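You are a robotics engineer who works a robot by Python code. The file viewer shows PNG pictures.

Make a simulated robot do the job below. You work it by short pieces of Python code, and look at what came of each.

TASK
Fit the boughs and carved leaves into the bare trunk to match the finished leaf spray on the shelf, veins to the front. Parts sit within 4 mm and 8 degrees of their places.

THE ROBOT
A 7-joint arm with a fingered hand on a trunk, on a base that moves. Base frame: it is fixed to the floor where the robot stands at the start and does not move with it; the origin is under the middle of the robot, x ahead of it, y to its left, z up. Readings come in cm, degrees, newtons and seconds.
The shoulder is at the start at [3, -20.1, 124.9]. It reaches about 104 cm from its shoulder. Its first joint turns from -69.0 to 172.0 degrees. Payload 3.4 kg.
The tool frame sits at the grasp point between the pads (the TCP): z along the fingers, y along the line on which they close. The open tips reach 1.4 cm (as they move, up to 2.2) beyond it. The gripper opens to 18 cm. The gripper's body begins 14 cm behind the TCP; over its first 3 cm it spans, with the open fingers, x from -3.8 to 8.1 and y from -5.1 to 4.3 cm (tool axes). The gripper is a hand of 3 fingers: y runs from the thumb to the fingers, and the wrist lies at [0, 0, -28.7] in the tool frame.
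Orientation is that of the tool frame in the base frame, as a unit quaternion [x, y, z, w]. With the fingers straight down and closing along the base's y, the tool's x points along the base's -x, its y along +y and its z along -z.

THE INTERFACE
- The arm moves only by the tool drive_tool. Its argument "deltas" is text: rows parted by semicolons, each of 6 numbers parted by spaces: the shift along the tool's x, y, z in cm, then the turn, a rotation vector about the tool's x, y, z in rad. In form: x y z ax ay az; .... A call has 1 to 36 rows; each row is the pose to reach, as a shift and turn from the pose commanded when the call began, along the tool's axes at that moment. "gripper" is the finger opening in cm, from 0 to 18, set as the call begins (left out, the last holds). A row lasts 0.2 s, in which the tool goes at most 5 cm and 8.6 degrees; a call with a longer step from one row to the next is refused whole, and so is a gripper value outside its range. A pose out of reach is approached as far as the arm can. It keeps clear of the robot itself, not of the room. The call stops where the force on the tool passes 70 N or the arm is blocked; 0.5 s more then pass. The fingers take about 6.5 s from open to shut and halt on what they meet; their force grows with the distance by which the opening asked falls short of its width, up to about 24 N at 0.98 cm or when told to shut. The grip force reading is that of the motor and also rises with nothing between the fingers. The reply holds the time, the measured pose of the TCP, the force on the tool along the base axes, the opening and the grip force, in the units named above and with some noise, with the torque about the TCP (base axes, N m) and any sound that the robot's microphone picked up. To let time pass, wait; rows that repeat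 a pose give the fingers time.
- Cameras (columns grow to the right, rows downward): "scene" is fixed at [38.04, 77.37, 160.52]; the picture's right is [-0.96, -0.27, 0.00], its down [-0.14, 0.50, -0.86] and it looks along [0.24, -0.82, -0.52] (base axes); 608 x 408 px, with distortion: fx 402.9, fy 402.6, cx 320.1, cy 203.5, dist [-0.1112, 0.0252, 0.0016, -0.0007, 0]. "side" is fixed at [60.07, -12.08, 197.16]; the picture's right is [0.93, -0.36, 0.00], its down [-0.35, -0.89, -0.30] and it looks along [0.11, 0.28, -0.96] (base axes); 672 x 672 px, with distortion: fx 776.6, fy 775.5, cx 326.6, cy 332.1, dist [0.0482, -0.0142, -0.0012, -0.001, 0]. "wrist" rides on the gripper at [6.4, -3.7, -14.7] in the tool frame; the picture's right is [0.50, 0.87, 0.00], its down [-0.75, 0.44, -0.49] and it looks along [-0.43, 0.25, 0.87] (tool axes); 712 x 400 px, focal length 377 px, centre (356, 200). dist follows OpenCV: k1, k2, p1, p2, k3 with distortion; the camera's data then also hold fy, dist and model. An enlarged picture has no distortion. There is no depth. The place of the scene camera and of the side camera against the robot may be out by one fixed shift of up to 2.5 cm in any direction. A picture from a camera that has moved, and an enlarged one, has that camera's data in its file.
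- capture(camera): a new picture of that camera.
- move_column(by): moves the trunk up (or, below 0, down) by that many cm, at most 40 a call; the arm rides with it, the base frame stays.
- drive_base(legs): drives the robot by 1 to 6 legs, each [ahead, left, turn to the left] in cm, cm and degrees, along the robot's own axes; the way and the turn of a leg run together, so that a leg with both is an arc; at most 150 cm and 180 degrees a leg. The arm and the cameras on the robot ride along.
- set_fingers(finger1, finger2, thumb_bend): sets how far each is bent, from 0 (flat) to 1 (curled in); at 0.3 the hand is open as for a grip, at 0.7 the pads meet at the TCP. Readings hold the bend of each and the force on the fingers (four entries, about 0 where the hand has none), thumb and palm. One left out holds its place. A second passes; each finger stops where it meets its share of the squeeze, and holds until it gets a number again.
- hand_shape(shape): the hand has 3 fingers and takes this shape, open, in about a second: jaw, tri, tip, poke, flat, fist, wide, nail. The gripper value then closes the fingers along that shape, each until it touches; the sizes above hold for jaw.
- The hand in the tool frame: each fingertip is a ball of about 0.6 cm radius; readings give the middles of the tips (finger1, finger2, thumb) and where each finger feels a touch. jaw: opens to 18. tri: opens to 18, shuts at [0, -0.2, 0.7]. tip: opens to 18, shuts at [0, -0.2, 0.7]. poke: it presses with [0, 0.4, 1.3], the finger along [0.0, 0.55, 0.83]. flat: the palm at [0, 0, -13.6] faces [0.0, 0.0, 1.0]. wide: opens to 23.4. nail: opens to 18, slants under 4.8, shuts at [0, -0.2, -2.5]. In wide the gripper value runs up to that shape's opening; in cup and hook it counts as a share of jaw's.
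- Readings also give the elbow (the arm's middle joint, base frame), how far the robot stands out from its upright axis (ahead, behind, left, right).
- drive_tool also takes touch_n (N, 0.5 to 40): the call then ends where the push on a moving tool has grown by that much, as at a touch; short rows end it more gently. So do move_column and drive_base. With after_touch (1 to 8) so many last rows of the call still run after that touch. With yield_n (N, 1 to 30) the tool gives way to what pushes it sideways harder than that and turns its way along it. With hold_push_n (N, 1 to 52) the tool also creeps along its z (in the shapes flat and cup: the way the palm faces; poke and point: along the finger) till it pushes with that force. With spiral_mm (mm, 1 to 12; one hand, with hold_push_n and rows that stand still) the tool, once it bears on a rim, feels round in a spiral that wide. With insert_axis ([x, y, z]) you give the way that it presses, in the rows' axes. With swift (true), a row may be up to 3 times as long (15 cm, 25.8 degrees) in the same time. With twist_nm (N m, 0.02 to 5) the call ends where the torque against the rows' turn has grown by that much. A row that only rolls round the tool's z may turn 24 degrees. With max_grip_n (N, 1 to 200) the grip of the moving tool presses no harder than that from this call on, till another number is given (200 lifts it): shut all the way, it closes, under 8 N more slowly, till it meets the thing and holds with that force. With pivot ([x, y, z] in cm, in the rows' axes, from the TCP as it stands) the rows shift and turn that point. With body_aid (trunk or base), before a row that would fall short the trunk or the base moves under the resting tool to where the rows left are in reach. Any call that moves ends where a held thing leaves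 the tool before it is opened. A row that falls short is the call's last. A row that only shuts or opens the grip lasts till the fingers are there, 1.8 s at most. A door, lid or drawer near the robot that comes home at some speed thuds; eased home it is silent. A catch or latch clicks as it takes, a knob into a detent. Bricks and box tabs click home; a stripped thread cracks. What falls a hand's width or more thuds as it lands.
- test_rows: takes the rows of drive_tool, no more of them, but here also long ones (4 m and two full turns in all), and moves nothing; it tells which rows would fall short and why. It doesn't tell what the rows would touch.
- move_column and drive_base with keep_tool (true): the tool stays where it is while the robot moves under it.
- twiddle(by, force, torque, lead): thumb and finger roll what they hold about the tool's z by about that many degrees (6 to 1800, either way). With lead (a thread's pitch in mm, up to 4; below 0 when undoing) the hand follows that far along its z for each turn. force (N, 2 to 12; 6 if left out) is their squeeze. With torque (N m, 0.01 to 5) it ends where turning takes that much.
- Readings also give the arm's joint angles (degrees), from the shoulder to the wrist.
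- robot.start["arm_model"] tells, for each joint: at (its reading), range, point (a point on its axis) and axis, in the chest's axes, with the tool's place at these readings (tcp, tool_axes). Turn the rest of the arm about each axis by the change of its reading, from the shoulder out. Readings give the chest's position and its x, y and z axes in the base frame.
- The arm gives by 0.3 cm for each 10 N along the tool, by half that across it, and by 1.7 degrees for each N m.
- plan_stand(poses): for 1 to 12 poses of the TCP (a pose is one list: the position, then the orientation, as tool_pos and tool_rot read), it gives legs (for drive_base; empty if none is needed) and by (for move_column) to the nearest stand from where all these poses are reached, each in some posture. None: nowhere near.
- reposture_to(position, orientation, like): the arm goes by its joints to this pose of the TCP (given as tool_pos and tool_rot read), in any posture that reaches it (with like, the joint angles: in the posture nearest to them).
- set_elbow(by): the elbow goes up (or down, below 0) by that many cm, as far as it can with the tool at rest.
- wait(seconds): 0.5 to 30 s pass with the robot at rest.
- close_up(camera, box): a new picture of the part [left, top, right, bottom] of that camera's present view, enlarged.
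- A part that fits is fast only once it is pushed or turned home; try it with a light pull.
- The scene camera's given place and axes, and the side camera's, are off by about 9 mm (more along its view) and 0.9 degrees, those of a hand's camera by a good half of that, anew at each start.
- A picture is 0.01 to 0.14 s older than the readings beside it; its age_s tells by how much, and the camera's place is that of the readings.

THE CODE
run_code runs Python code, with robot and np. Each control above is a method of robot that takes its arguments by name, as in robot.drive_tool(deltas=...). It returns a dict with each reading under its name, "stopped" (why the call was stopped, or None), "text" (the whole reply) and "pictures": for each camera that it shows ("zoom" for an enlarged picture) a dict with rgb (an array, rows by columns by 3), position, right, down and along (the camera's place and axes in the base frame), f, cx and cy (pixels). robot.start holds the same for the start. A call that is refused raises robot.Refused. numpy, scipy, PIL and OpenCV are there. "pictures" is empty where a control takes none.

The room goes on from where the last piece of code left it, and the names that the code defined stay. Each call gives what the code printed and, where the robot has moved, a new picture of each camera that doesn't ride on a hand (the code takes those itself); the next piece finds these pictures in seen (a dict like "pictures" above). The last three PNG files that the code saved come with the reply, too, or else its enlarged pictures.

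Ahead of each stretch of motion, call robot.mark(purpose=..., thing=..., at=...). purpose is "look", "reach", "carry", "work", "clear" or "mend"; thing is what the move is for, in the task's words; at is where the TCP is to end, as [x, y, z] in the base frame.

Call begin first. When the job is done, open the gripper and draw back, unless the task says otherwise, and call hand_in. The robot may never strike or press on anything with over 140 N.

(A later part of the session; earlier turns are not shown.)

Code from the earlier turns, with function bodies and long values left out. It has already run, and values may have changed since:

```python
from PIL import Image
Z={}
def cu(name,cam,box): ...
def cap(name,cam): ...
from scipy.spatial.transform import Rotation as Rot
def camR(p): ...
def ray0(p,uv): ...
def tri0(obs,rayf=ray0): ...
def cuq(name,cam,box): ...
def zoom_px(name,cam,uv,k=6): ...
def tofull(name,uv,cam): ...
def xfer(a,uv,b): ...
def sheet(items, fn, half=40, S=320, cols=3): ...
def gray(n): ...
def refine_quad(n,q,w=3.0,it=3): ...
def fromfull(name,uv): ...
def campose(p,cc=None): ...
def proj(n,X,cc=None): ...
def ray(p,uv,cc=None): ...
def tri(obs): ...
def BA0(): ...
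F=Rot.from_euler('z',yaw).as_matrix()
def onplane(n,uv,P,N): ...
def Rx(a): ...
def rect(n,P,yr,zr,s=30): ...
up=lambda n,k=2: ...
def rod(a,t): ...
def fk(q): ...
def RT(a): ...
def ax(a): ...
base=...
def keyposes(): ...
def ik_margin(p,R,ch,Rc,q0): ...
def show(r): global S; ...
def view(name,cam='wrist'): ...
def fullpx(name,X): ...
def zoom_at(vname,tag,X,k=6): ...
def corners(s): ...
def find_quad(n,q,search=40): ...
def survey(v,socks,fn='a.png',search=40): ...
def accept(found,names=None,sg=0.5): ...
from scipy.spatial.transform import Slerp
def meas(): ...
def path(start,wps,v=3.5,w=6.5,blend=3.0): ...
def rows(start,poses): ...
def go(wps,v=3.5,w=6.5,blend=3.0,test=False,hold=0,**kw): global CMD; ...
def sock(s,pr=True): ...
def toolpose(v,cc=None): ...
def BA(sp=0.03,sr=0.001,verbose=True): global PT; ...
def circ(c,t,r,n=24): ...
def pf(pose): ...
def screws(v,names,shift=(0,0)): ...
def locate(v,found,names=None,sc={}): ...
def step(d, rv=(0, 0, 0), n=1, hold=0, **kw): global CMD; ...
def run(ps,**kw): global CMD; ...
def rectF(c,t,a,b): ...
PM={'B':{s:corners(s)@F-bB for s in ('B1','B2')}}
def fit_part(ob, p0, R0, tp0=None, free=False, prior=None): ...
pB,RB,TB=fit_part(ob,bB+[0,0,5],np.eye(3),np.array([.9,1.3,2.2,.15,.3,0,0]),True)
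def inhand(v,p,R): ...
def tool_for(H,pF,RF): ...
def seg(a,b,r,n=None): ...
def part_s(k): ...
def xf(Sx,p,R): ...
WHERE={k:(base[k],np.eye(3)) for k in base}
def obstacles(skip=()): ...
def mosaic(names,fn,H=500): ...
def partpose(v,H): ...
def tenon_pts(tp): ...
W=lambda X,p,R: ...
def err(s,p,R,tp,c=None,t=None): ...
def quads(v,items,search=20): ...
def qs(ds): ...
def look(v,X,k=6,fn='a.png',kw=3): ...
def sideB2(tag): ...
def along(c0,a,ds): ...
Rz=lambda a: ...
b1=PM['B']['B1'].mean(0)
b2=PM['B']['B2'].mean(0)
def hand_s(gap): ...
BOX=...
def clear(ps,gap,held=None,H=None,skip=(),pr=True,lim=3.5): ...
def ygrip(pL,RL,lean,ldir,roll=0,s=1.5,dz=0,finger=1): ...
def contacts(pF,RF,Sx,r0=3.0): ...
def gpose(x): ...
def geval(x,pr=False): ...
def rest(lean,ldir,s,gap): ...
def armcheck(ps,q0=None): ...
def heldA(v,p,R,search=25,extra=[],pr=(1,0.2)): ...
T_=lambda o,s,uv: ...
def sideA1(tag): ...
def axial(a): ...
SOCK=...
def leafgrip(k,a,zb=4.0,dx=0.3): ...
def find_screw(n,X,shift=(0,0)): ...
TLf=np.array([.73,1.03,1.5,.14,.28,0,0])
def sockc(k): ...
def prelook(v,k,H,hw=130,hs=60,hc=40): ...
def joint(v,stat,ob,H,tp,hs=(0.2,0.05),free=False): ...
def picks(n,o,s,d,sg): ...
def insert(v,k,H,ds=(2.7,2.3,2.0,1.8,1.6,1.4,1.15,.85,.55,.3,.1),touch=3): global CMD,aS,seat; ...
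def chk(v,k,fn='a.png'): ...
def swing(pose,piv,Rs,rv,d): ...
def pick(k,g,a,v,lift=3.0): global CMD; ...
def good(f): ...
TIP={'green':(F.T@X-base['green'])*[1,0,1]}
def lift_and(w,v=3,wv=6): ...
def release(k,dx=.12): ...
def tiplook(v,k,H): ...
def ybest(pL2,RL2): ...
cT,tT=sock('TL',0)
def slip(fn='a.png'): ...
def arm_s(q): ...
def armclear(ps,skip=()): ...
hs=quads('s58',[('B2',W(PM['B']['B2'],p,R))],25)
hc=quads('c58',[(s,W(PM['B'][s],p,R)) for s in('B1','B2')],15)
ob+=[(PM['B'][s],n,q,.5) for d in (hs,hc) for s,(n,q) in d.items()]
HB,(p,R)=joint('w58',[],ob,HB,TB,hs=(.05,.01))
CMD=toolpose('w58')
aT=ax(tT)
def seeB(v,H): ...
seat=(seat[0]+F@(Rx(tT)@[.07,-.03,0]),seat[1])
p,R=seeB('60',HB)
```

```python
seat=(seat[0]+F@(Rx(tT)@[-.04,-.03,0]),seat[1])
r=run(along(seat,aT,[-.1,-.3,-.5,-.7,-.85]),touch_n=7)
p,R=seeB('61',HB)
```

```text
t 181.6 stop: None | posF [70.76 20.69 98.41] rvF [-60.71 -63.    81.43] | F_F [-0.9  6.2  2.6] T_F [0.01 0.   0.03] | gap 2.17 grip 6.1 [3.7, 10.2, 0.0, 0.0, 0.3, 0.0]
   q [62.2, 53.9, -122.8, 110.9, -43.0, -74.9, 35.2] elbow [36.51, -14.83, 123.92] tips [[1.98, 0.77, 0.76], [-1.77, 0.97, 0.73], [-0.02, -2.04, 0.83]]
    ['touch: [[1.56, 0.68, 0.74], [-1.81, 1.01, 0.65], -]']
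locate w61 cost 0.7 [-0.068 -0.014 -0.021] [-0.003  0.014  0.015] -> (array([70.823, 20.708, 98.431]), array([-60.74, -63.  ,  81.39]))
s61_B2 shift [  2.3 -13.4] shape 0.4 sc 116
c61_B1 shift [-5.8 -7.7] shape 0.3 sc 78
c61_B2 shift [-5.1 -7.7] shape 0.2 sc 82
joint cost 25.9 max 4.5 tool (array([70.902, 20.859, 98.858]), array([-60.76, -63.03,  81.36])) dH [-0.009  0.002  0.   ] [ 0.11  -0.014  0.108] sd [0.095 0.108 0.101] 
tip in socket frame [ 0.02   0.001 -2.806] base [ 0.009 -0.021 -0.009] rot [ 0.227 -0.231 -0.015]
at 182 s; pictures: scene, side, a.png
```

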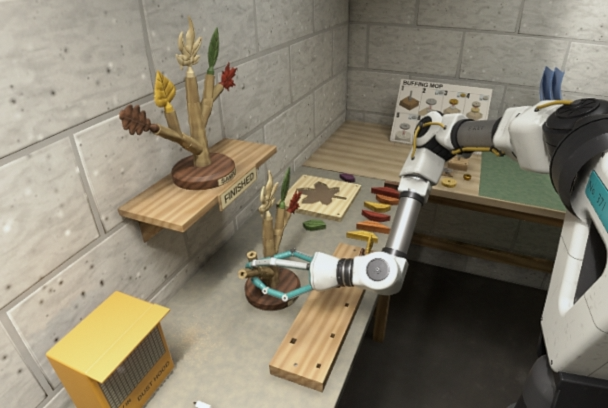

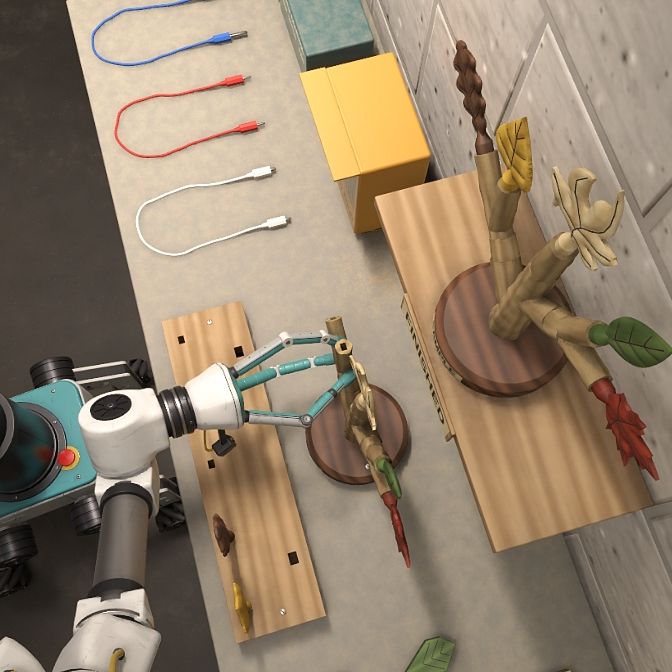

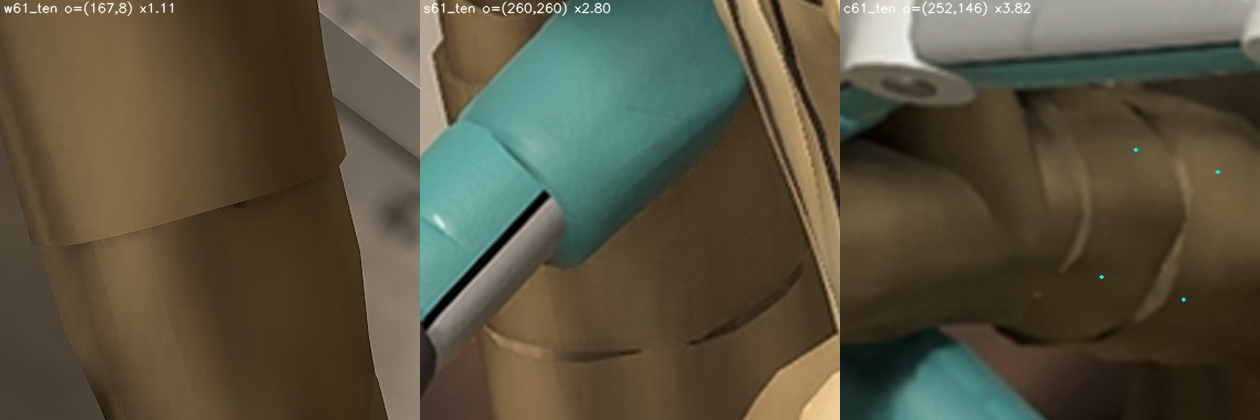

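```python
WHERE['B']=(cT,Rx(tT))
robot.mark(purpose='clear',thing='long bough',at=list(seat[0]+F@[-6,0,1]))
run(along(seat,aT,[-.7,-.45,-.2,0,.05]),gripper=5.4)
def boughB(v):
    view('c'+v,'scene');view('s'+v,'side')
    hs=quads('s'+v,[('B2',W(PM['B']['B2'],cT,Rx(tT)))],15);hc=quads('c'+v,[(s,W(PM['B'][s],cT,Rx(tT))) for s in('B1','B2')],8)
    p,R,_=fit_part([(PM['B'][s],n,q,.5) for d in (hs,hc) for s,(n,q) in d.items()],cT,Rx(tT),TB,prior=(.05,.02));err('TL',p,R,TB);return p,R
pB,RB=boughB('62')
SOCK['oak']=(pB+RB@b1,RB@Rx(6.8));SOCK['yellow']=(pB+RB@b2,RB@Rx(-37.9))
aO=-12;g=leafgrip('oak',aO,4.6)
w=[(CMD[0]+F@[-4.5,0,.3],CMD[1]),(F@[60,14,104],Slerp([0,1],Rot.from_matrix([CMD[1],RT(aO)]))(.5).as_matrix()),(F@(g+[.3,0,9.5]),RT(aO)),(F@(g+[.2,0,6.6]),RT(aO))]
ps=path(CMD,w,v=2.8,w=7,blend=2);o=clear(ps,5.4);armclear(ps)
H=(RT(aO).T@F@(base['oak']-g),RT(aO).T@F);c,Rs=SOCK['oak']
print(robot.test_rows(deltas=rows(CMD,ps+[(F@g,RT(aO)),(F@[60,15,106],RT(20)),tool_for(H,c+Rs[:,2]*8,Rs),tool_for(H,c,Rs)]))['text'])
clear([tool_for(H,c+Rs[:,2]*d,Rs) for d in (0,3,7)],3.6,skip=['oak']);
```

```text
t 183.2 stop: None | posF [70.89 20.95 98.72] rvF [-61.06 -62.57  81.07] | F_F [ 0.6 -0.2 -1.2] T_F [-0.02 -0.    0.01] | gap 5.53 grip 0.0 [0.1, 0.0, 0.0, 0.0, 0.1, 0.1]
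   q [62.2, 53.4, -122.3, 111.7, -42.0, -75.7, 34.0] elbow [36.64, -14.53, 123.94] tips [[2.85, 1.55, 0.76], [-3.07, 1.77, 0.71], [0.05, -3.36, 0.62]]
s62_B2 shift [-3.2 -2.7] shape 0.3 sc 114
c62_B1 shift [0.2 2.9] shape 0.4 sc 78
c62_B2 shift [-0.4  2.3] shape 0.3 sc 83
part [71.438 17.524 95.103] [-48.594  -0.212   0.027] cost 2.9 max 1.2 sd [0.045 0.034 0.02 ] [0.238 0.285 0.183] []
tip in socket frame [ 0.002  0.007 -2.786] base [-0.008  0.018  0.011] rot [-0.47  -0.198 -0.06 ]
23 rows {('hand', 'B'): (0.31, 0), ('hand', 'oak'): (1.91, 22), ('hand', 'trunk'): (1.77, 0)}
arm {} [ -2.  66.   1. 132.  80. -96.  46.] [ 46.7   2.4 129.3   5.2]
every row is in reach
fingertips at the last pose, as now bent (base frame): [[75.7, 24.9, 101.3], [75.5, 20.7, 105.3], [70.6, 23.2, 103.3]]
3 rows {('hand', 'shelf'): (2.25, 1), ('hand', 'hood'): (1.7, 1)}
at 183 s; pictures: scene, side, 632_zoom.png, 633_zoom.png, 634_zoom.png
```

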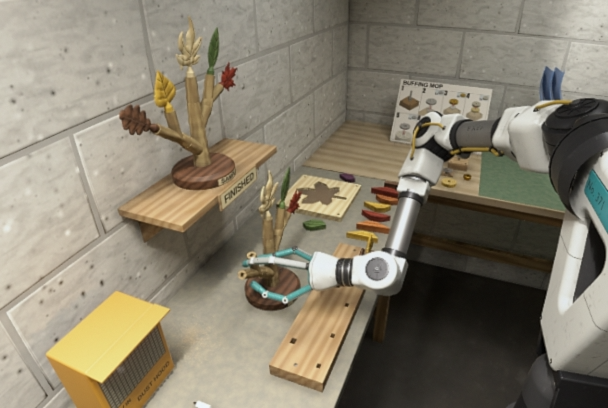

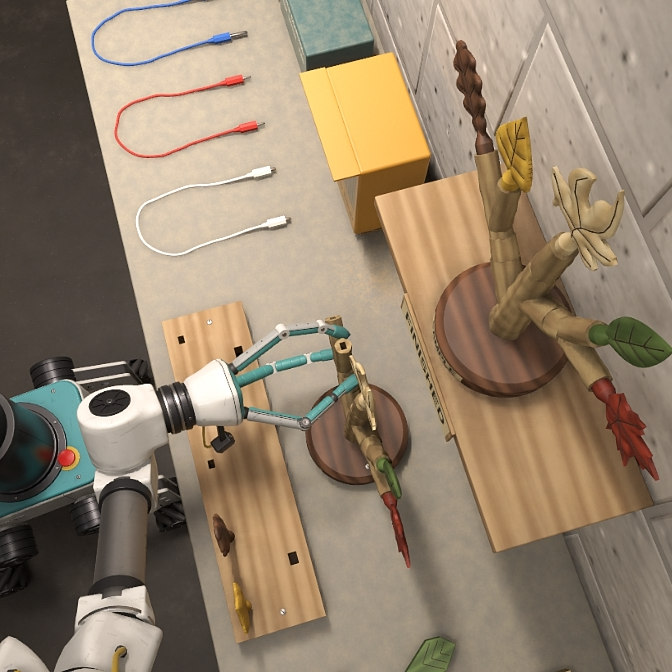

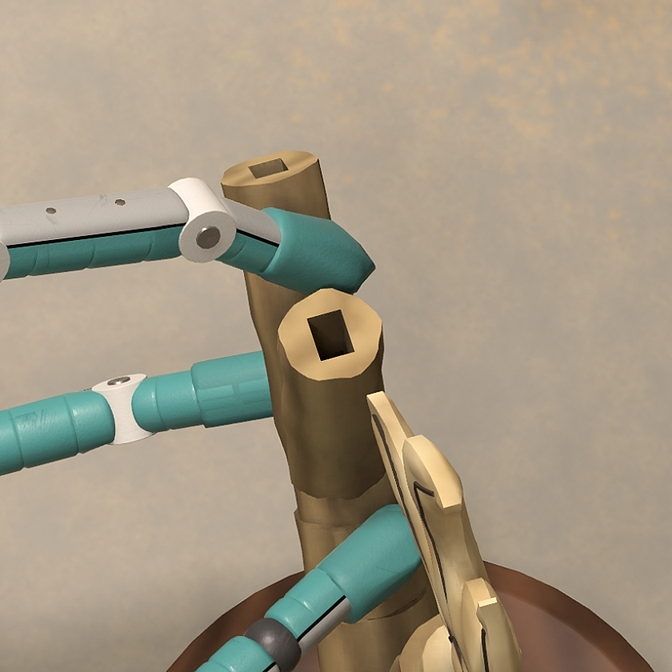

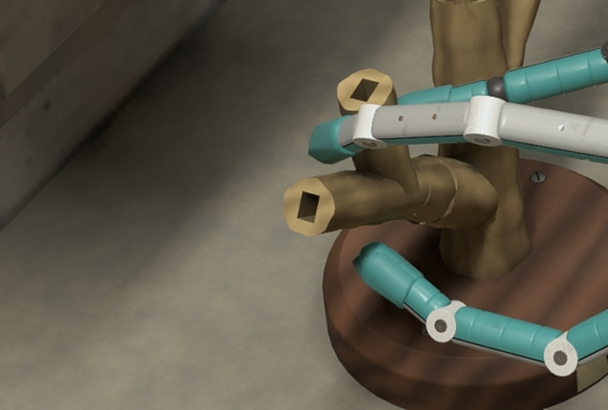

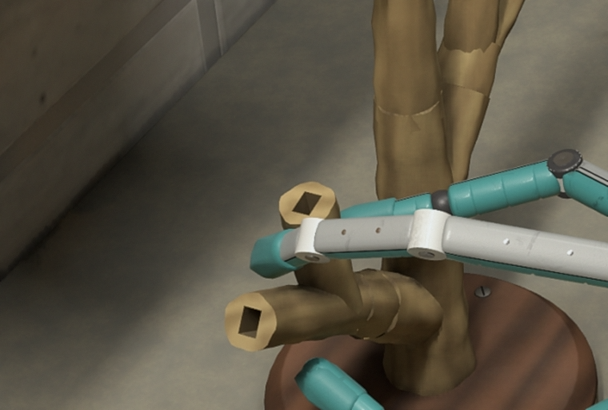

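```python
clear(ps[3:],5.5)
robot.mark(purpose='reach',thing='oak leaf',at=list(F@g))
r=run(ps)
v='w63';view(v)
f=quads(v,[(s,corners(s)) for s in('RA','RB')],25);sc=screws(v,['sA','sB','sL','sR'])
print(list(good(f)),list(sc))
CMD=locate(v,good(f),sc=sc)
Image.fromarray(Z[v]['rgb']).save('a.png')
view('c63','scene');view('s63','side')
X=F@(base['oak']+[-.45,-.13,10.1])
its=[]
for cam,h in zip('wsc',(150,60,50)):
    n=zoom_at(cam+'63','tip',X)
    if n: its.append((n,proj(n,X),proj(n,X),h))
X2=F@(base['yellow']+[-.23,-.06,8.35])
for cam,h in zip('wsc',(150,60,50)):
    n=zoom_at(cam+'63','tipy',X2)
    if n: its.append((n,proj(n,X2),proj(n,X2),h))
sheet(its,'b.png',S=400)
```

```text
20 rows {('hand', 'B'): (2.78, 0), ('hand', 'oak'): (1.95, 19)}
t 188.8 stop: None | posF [ 51.26   3.9  100.15] rvF [11.86  0.21  0.06] | F_F [ 0.2 -0.4 -0.1] T_F [0.02 0.   0.01] | gap 5.49 grip 0.0 [0.0, 0.1, 0.1, 0.0, 0.0, 0.0]
   q [-2.5, 66.1, 1.6, 132.2, 79.4, -96.8, 45.9] elbow [17.77, -20.6, 121.38] tips [[2.86, 1.74, 0.74], [-3.07, 1.77, 0.71], [0.05, -3.36, 0.62]]
w63_RB shift [-8.  -2.3] shape 1.9 sc 76
sB shift [-5.7 -1.8]
sL shift [-9.5 -4.8]
sR shift [-7.2 -5. ]
['RB'] ['sB', 'sL', 'sR']
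locate w63 cost 5.7 [0.1   0.007 0.027] [ 0.03  -0.019 -0.054] -> (array([ 51.414,   3.872, 100.209]), array([11.81,  0.15,  0.03]))
at 189 s; pictures: scene, side, a.png, b.png
```

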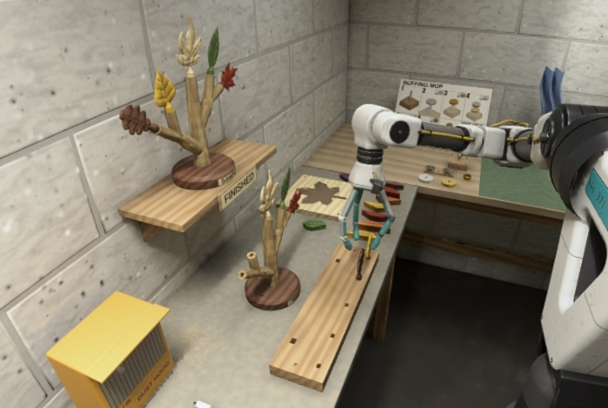

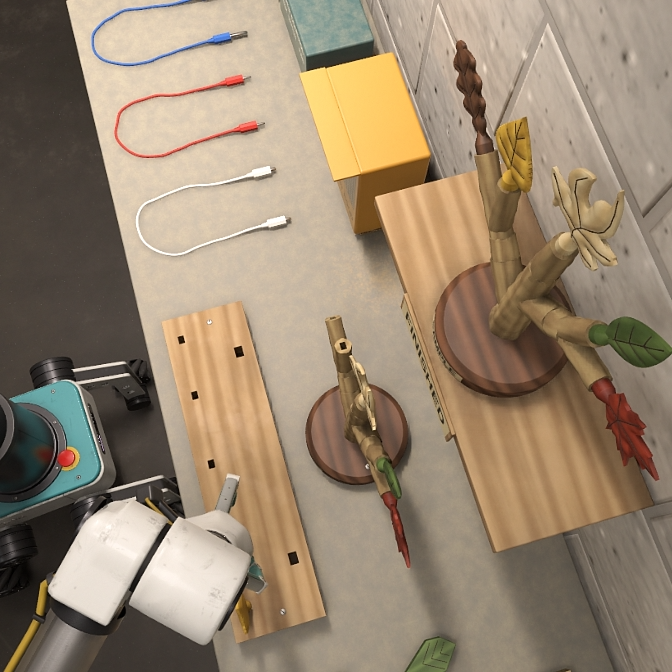

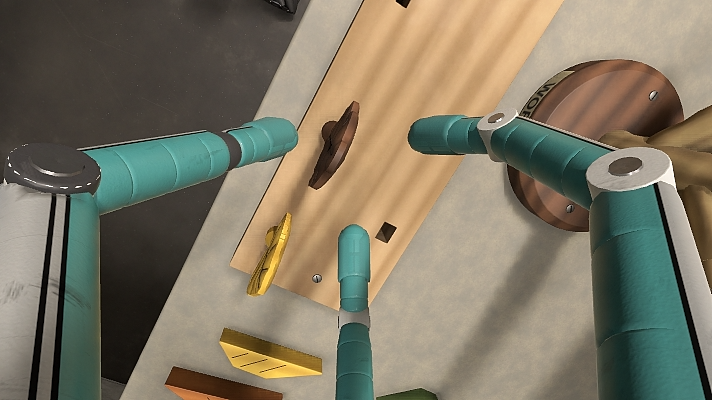

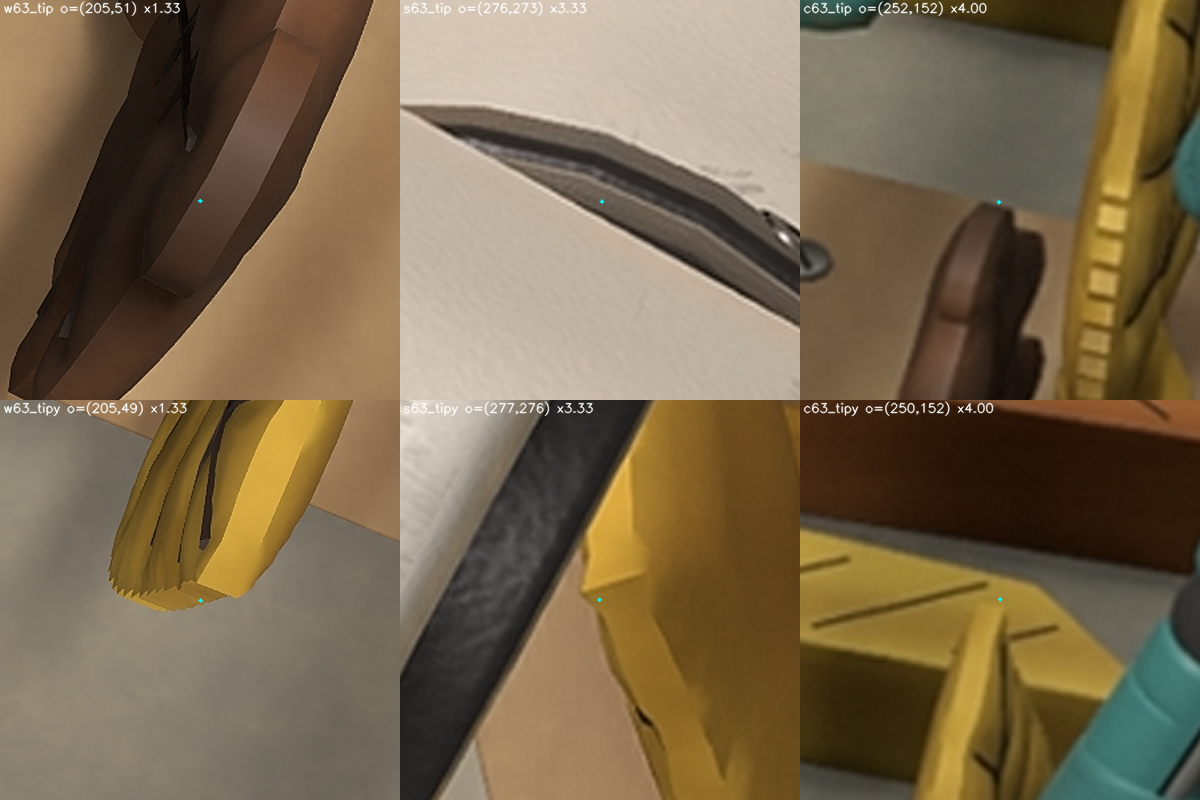

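```python
a1=tri([('w63_tip',T_((205,51),4/3,(276,28))),('c63_tip',T_((252,152),4,(168,318)))])
a2=tri([('w63_tip',T_((205,51),4/3,(320,55))),('c63_tip',T_((252,152),4,(140,316)))])
y1=tri([('w63_tipy',T_((205,49),4/3,(195,180))),('s63_tipy',T_((277,276),10/3,(182,191)))])
y2=tri([('w63_tipy',T_((205,49),4/3,(240,196))),('s63_tipy',T_((277,276),10/3,(242,175)))])
for q,k in((a1,'oak'),(a2,'oak'),(y1,'yellow'),(y2,'yellow')): print(F.T@q[0]-base[k],q[1:])
TIP['oak']=F.T@a1[0]-base['oak'];TIP['yellow']=F.T@y1[0]-base['yellow']
```

```text
[-0.44   0.857  9.303] ([0.01, 0.01],)
[-0.128  0.831  9.223] ([0.02, 0.02],)
[-0.321  0.015  8.265] ([0.0, 0.0],)
[0.029 0.    8.21 ] ([0.0, 0.0],)
at 189 s; pictures: none, as the robot has not moved
```

```python
def pick(k,g,a,v,**kw):
    global CMD
    go([(F@(g+[.2,0,5]),RT(a)),(F@(g+[.15,0,1.5]),RT(a)),(F@g,RT(a))],v=1.8,blend=1,**kw)
    e=g-F.T@meas()[0];e[2]=0;e=np.where(np.abs(e)>.12,e*.6,0)
    step(e,hold=5,gripper=0,max_grip_n=14)
    view('w'+v);f=quads('w'+v,[(s,corners(s)) for s in('RA','RB')],25);sc=screws('w'+v,['sA','sB','sL','sR'])
    locate('w'+v,good(f),sc=sc);H=inhand('w'+v,base[k],np.eye(3))
    n=zoom_at('w'+v,'x',F@(base[k]+[0,0,5]),2);Image.fromarray(Z[n]['rgb']).save('a.png')
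    return H
H=pick('oak',g,aO,'64',gripper=3.6);print(H)
```

```text
t 190.6 stop: None | posF [51.22  3.98 93.67] rvF [12.12 -0.18  0.06] | F_F [ 0.3 -0.6 -0.7] T_F [-0.01  0.01  0.  ] | gap 3.5 grip 0.1 [0.0, 0.1, 0.1, 0.0, 0.1, 0.0]
   q [-6.5, 62.5, -3.4, 129.1, 70.7, -91.1, 42.2] elbow [16.35, -19.51, 119.01] tips [[2.12, 1.16, 0.71], [-2.1, 1.23, 0.85], [0.08, -2.38, 0.74]]
    ["joints allow a turn about the tool's z of: [140.0, -210.0]"]
t 193.1 stop: None | posF [51.23  3.9  93.63] rvF [12.12 -0.18  0.06] | F_F [-0.3 -1.  -0.6] T_F [ 0.02 -0.02  0.02] | gap 0.96 grip 13.9 [10.0, 13.1, 0.0, 0.0, 17.2, 0.0]
   q [-6.7, 62.6, -3.2, 128.9, 70.7, -91.0, 42.0] elbow [16.27, -19.27, 119.06] tips [[0.49, 0.38, 0.44], [-0.43, 0.36, 0.57], [0.0, -1.19, 0.72]]
    ['mean force: [-0.12, -0.3, 0.08]', 'touch: [[0.32, 0.09, 0.5], [-0.32, 0.02, 0.73], [-0.01, -0.8, 0.72]]']
w64_RB shift [-20.6  14.6] shape 1.9 sc 74
sB shift [-17.9  15.5]
sR shift [-18.8  11. ]
locate w64 cost 7.3 [ 0.137  0.198 -0.025] [ 0.07  -0.024 -0.038] -> (array([51.255,  3.91 , 93.656]), array([12.03, -0.19,  0.06]))
(array([-1.007, -0.343,  5.179]), array([[-0.001,  0.978,  0.208],
       [ 1.   ,  0.001,  0.003],
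       [ 0.003,  0.208, -0.978]]))
at 193 s; pictures: scene, side, a.png
```

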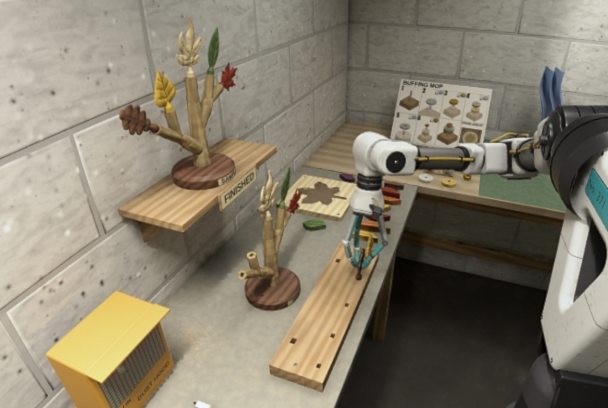

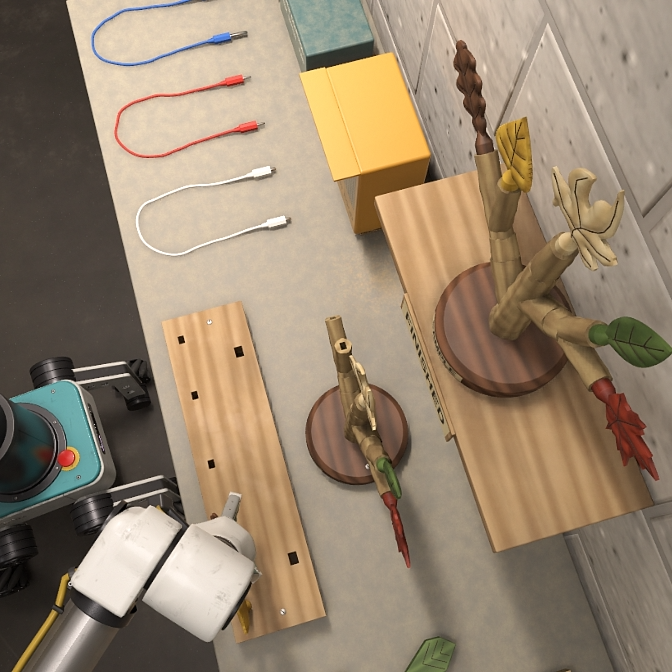

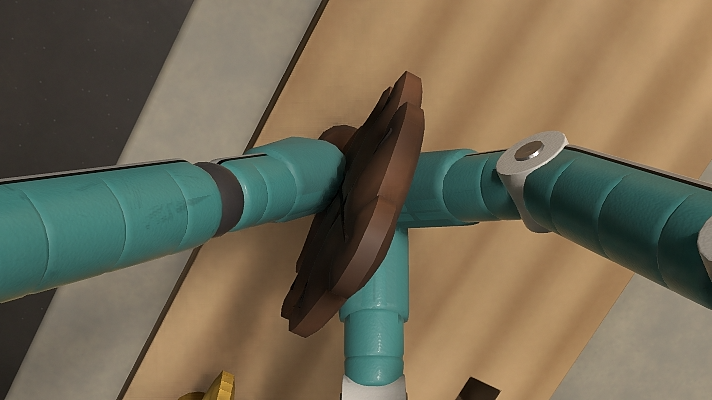

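```python
CMD=toolpose('w64');c,Rs=SOCK['oak']
w=[(CMD[0]+[0,0,6],CMD[1]),tool_for(H,np.array([63.5,25.0,101.5]),Rx(40)),tool_for(H,c+Rs[:,2]*4.0+[-2.5,0,0],Rx(53)),tool_for(H,c+Rs[:,2]*3.0,Rs)]
ps=lift_and(w)
clear(ps[4:],1.0,'oak',H);armclear(ps);print(len(ps),robot.test_rows(deltas=rows(CMD,ps))['text'])
clear([tool_for(H,c,Rs)],3.6,skip=('oak',))
```

```text
16 rows {('hand', 'shelf'): (2.67, 15), ('hand', 'hood'): (2.33, 15), ('part', 'B'): (0.35, 15), ('part', 'rack'): (2.29, 0)}
arm {} [  98.   -5. -124.   66.   98. -103.   70.] [ 65.3  53.7 125.    5.2]
20 every row is in reach
fingertips at the last pose, as now bent (base frame): [[74.7, 25.7, 104.9], [74.6, 25.0, 105.4], [73.1, 25.3, 105.1]]
1 rows {('hand', 'shelf'): (2.44, 0), ('hand', 'hood'): (2.4, 0)}
at 193 s; pictures: scene, side
```

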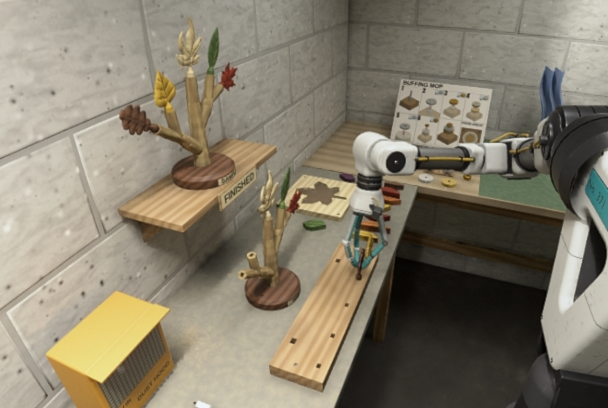

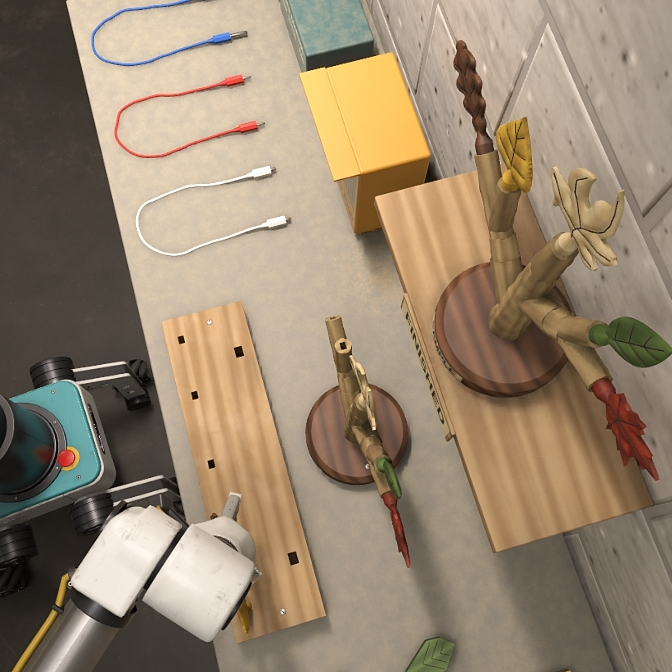

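```python
print(BOX)
for i in range(14,20): clear([ps[i]],1.0,'oak',H)
```

```text
{'shelf': ([78.1, -7.2, 114.3], [95, 33, 116.8]), 'label': ([77.6, 5, 112.6], [78.5, 21.2, 117.9]), 'mbase': ([79.3, 6, 116], [94, 21, 120]), 'model': ([84.5, -7, 116], [89, 36, 153]), 'hood': ([76.5, 42, 85], [92, 58, 105]), 'table': ([45.5, -60, 80], [100, 98, 85.0]), 'rack': ([48.8, -9.1, 85], [60.7, 36, 88.4])}
1 rows {}
1 rows {}
1 rows {('part', 'B'): (3.27, 0)}
1 rows {('part', 'B'): (1.74, 0)}
1 rows {('hand', 'shelf'): (3.31, 0), ('hand', 'hood'): (2.9, 0), ('part', 'B'): (0.71, 0)}
1 rows {('hand', 'shelf'): (2.67, 0), ('hand', 'hood'): (2.33, 0), ('part', 'B'): (0.35, 0)}
at 193 s; pictures: none, as the robot has not moved
```

```python
robot.mark(purpose='carry',thing='oak leaf',at=list(tool_for(H,c,Rs)[0]))
r=run(ps)
prelook('65','oak',H);tiplook('65','oak',H)
```

```text
t 197.7 stop: None | posF [ 71.54  32.35 105.66] rvF [-43.03  -0.13   0.14] | F_F [-0.2  0.1 -0.8] T_F [-0.    0.03 -0.04] | gap 1.15 grip 14.3 [9.3, 13.1, 0.0, 0.1, 19.2, 0.1]
   q [92.7, -0.1, -114.1, 69.6, 88.5, -109.7, 72.6] elbow [53.32, 17.91, 137.85] tips [[0.59, 0.39, 0.53], [-0.38, 0.36, 0.6], [0.0, -1.32, 0.64]]
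    ['touch: [[0.53, -0.11, 0.48], [-0.22, 0.07, 0.65], [-0.06, -1.02, 0.69]]']
at 198 s; pictures: scene, side, a.png, b.png, c.png
```

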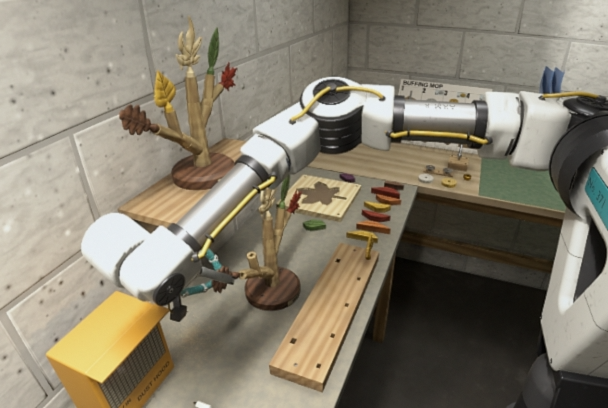

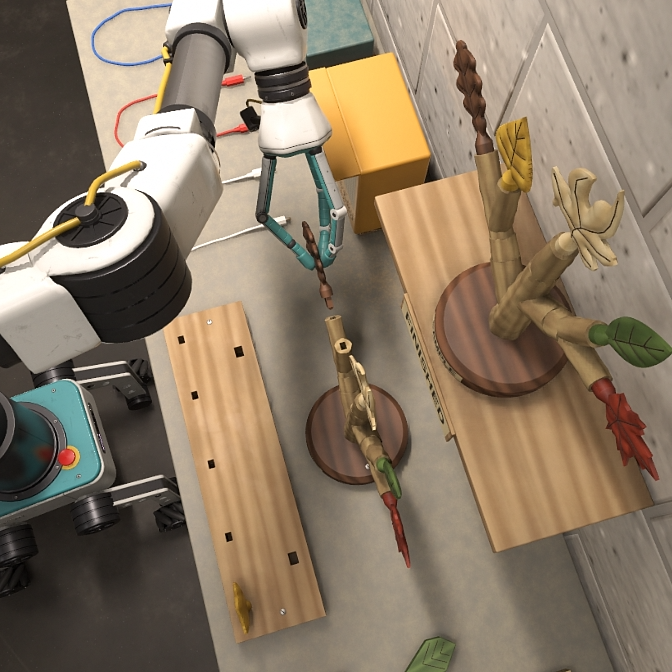

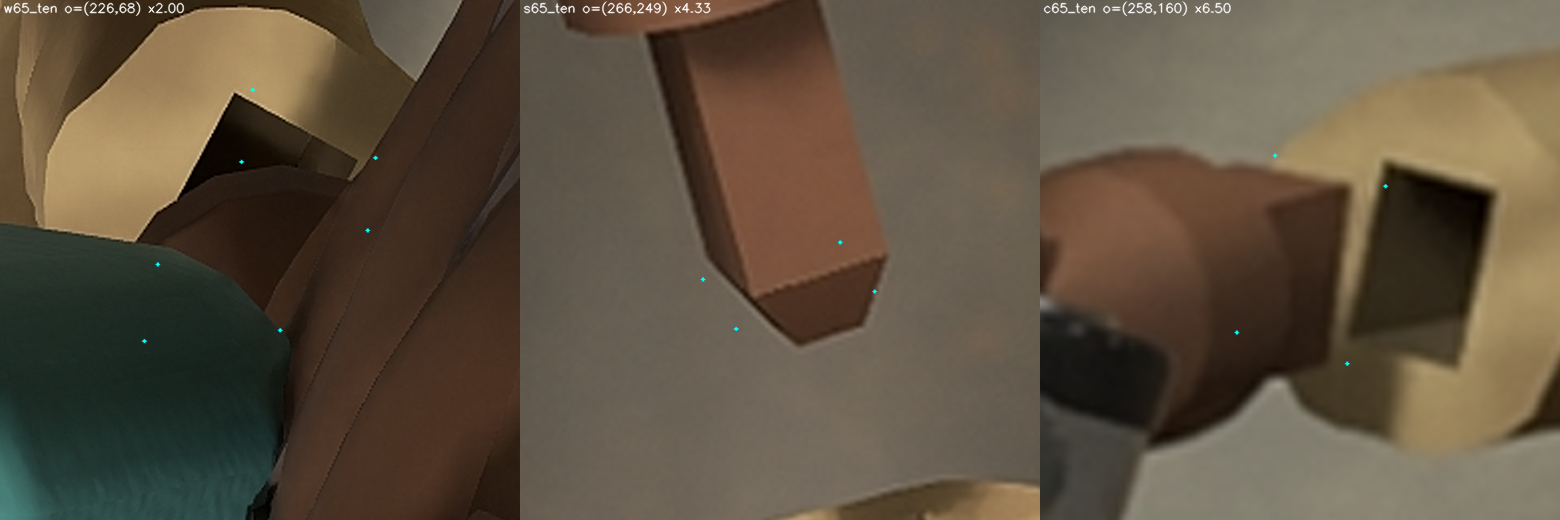

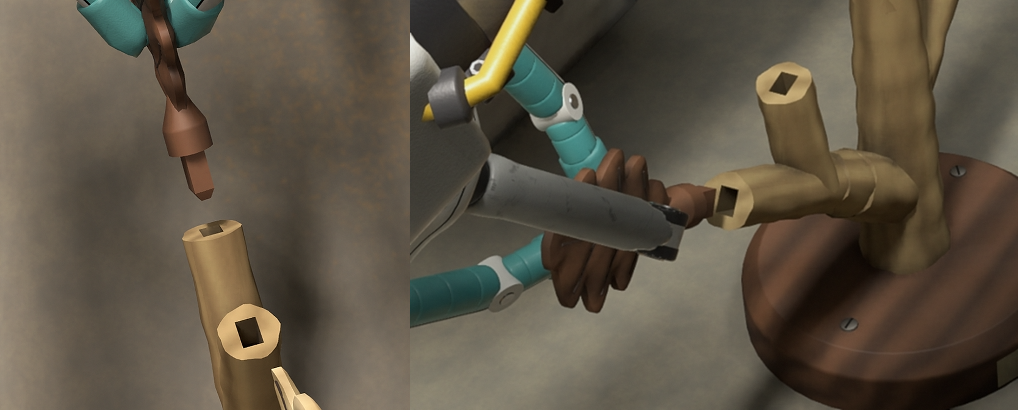

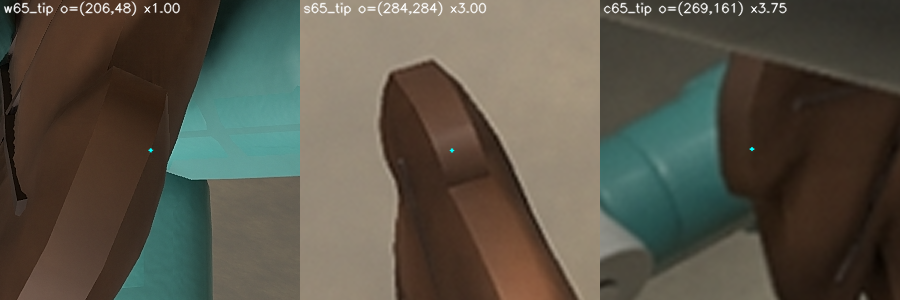

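```python
ob=picks('s65_ten',(266,249),520/120,dict(t3=(230,298),t2=(366,255),t0=(186,255),e3=(162,35),e2=(304,3),e0=(126,35),u3=(280,346),u2=(343,325)),.6)
ob+=picks('c65_ten',(258,160),6.5,dict(t3=(309,185),t0=(287,360),e3=(228,207)),.6)
ob+=[(TIP['oak'],'w65_tip',T_((206,48),1,(110,66)),5)]
o_,d_=ray('w63_tip',T_((205,51),4/3,(143,277)));zt=base['oak'][2]+9.303;tip2=F.T@(o_+d_*(zt-o_[2])/d_[2])-base['oak'];print(tip2)
ob+=[(tip2,'s65_tip',T_((284,284),3,(148,187)),2.5)]
st=[(sockc('oak')[0],'w65_ten',T_((226,68),2,(235,93))),(sockc('oak')[1],'w65_ten',T_((226,68),2,(357,160)))]
H1,(p,R)=joint('w65',st,ob,H,TLf,hs=(.3,.1));err(None,p,R,TLf,c,Rs)
pB2,RB2=boughB('66');print(pB2+RB2@b1-c)
```

```text
[-0.407 -0.848  9.303]
joint cost 15.8 max 2.8 tool (array([ 71.715,  32.309, 105.773]), array([-43.08,  -0.16,   0.23])) dH [ 0.041 -0.029 -0.083] [-1.02  -1.861 -4.297] sd [0.207 0.159 0.57 ] 
tip in socket frame [ 0.015 -0.155  1.261] base [-0.043 -0.107  3.066] rot [-1.583 -1.774  4.123]
s66_B2 shift [-3.2 -2.7] shape 0.2 sc 117
c66_B1 shift [0.3 2.5] shape 2.4 sc 61
c66_B2 shift [-0.4  2.3] shape 0.2 sc 83
part [71.447 17.535 95.103] [-48.497  -0.283   0.013] cost 19.8 max 5.1 sd [0.045 0.034 0.02 ] [0.237 0.285 0.182] []
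tip in socket frame [ 0.014  0.018 -2.778] base [0.001 0.025 0.019] rot [-0.373 -0.256 -0.1  ]
[-0.     0.001  0.014]
at 198 s; pictures: 675_zoom.png, 676_zoom.png, 677_zoom.png
```

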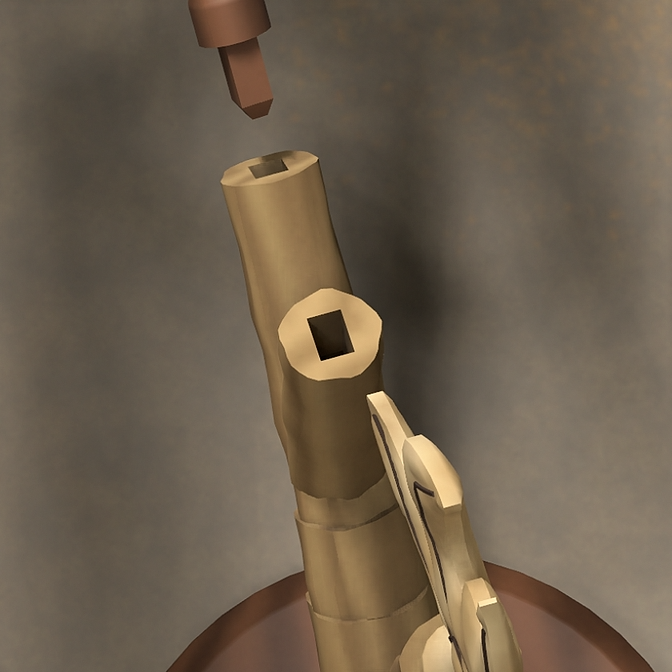

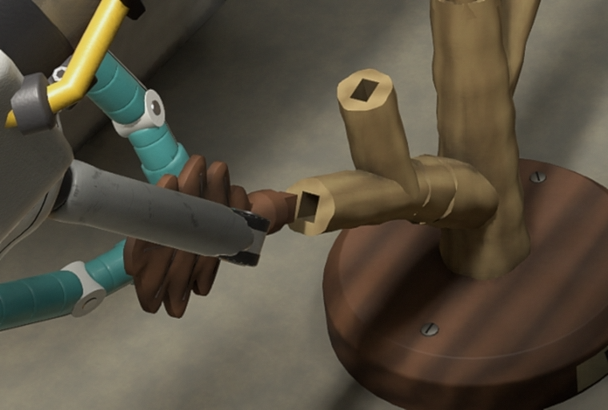

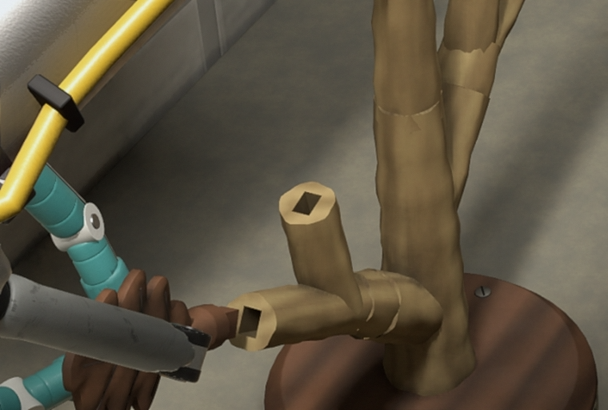

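```python
H=H1
o=clear([tool_for(H,c+Rs[:,2]*d,Rs) for d in(2.7,0)],1.1,skip=('oak',))
assert min(v[0] for v in o.values())>1
r=insert('w65','oak',H)
p,R=partpose(meas(),H);err(None,p,R,TLf,c,Rs);chk('67','oak')
```

```text
2 rows {('hand', 'B'): (3.46, 1), ('hand', 'shelf'): (2.67, 0), ('hand', 'hood'): (2.54, 0)}
t 200.8 stop: None | posF [ 71.96  29.81 104.01] rvF [-41.5   -0.97  -4.15] | F_F [-0.1 -0.3 -0.3] T_F [0.01 0.   0.03] | gap 1.14 grip 14.2 [9.3, 12.9, 0.0, 0.1, 19.3, 0.0]
   q [91.8, 3.8, -114.0, 72.3, 87.2, -107.8, 76.8] elbow [53.69, 14.97, 137.39] tips [[0.59, 0.39, 0.53], [-0.38, 0.36, 0.6], [0.0, -1.32, 0.64]]
    ['touch: [[0.58, -0.08, 0.49], [-0.28, 0.02, 0.61], [-0.05, -0.99, 0.77]]']
tip in socket frame [ 0.058  0.092 -1.785] base [0.057 0.093 0.022] rot [-0.033 -0.047  0.122]
at 201 s; pictures: scene, side, a.png
```

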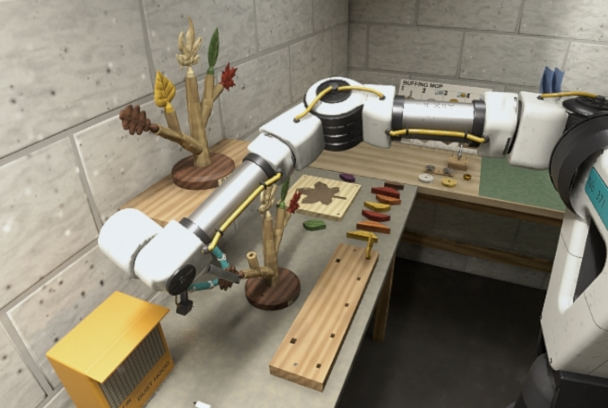

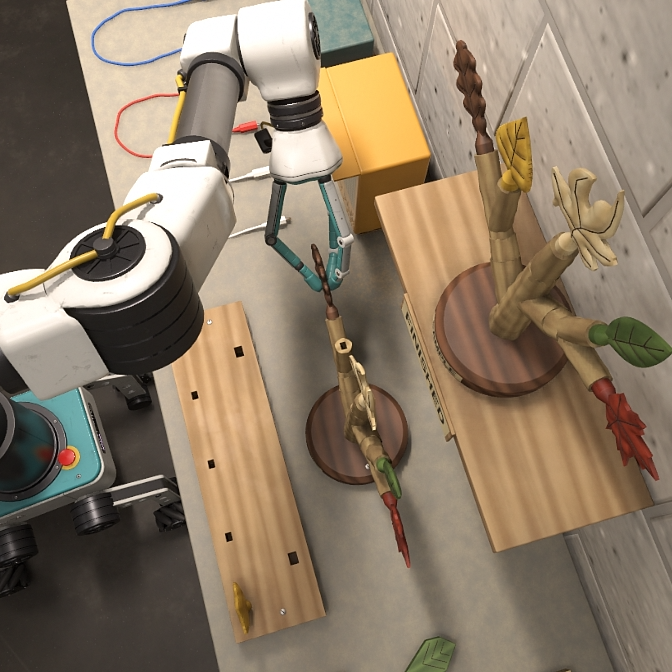

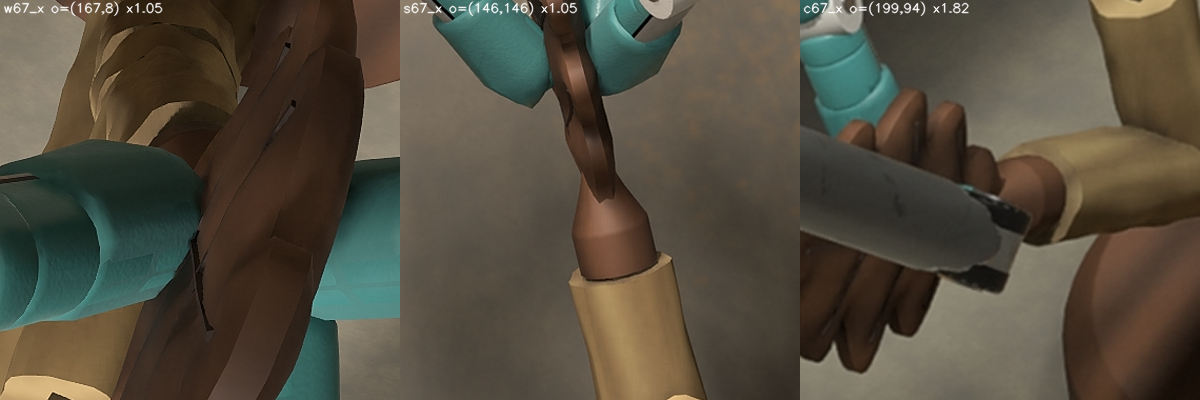

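```python
r=run(along(seat,aS,[-.1,-.3,-.5,-.65]),touch_n=6)
p,R=partpose(meas(),H);err(None,p,R,TLf,c,Rs);chk('68','oak')
```

```text
t 202.2 stop: stopped in row 4: the force on the tool changed by as much as was asked; the commanded pose now lies on the row's line, as far along as the tool got | posF [ 71.89  29.74 103.91] rvF [-41.5   -0.97  -4.15] | F_F [-0.6  2.5  2.1] T_F [-0.02 -0.02 -0.02] | gap 1.17 grip 13.8 [9.6, 13.4, 0.1, 0.0, 19.7, 0.1]
   q [93.3, 3.1, -117.1, 72.4, 89.8, -105.3, 76.9] elbow [53.66, 15.61, 138.59] tips [[0.59, 0.39, 0.53], [-0.38, 0.36, 0.6], [-0.04, -1.35, 0.63]]
    ['touch: [[0.47, -0.07, 0.57], [-0.29, 0.06, 0.69], [-0.07, -1.04, 0.64]]', "stopped in row 4: the force on the tool changed by as much as was asked; the commanded pose now lies on the row's line, as far along as the tool got"]
tip in socket frame [-0.017  0.136 -1.896] base [-0.018  0.137 -0.09 ] rot [-0.033 -0.047  0.122]
at 202 s; pictures: scene, side, a.png
```

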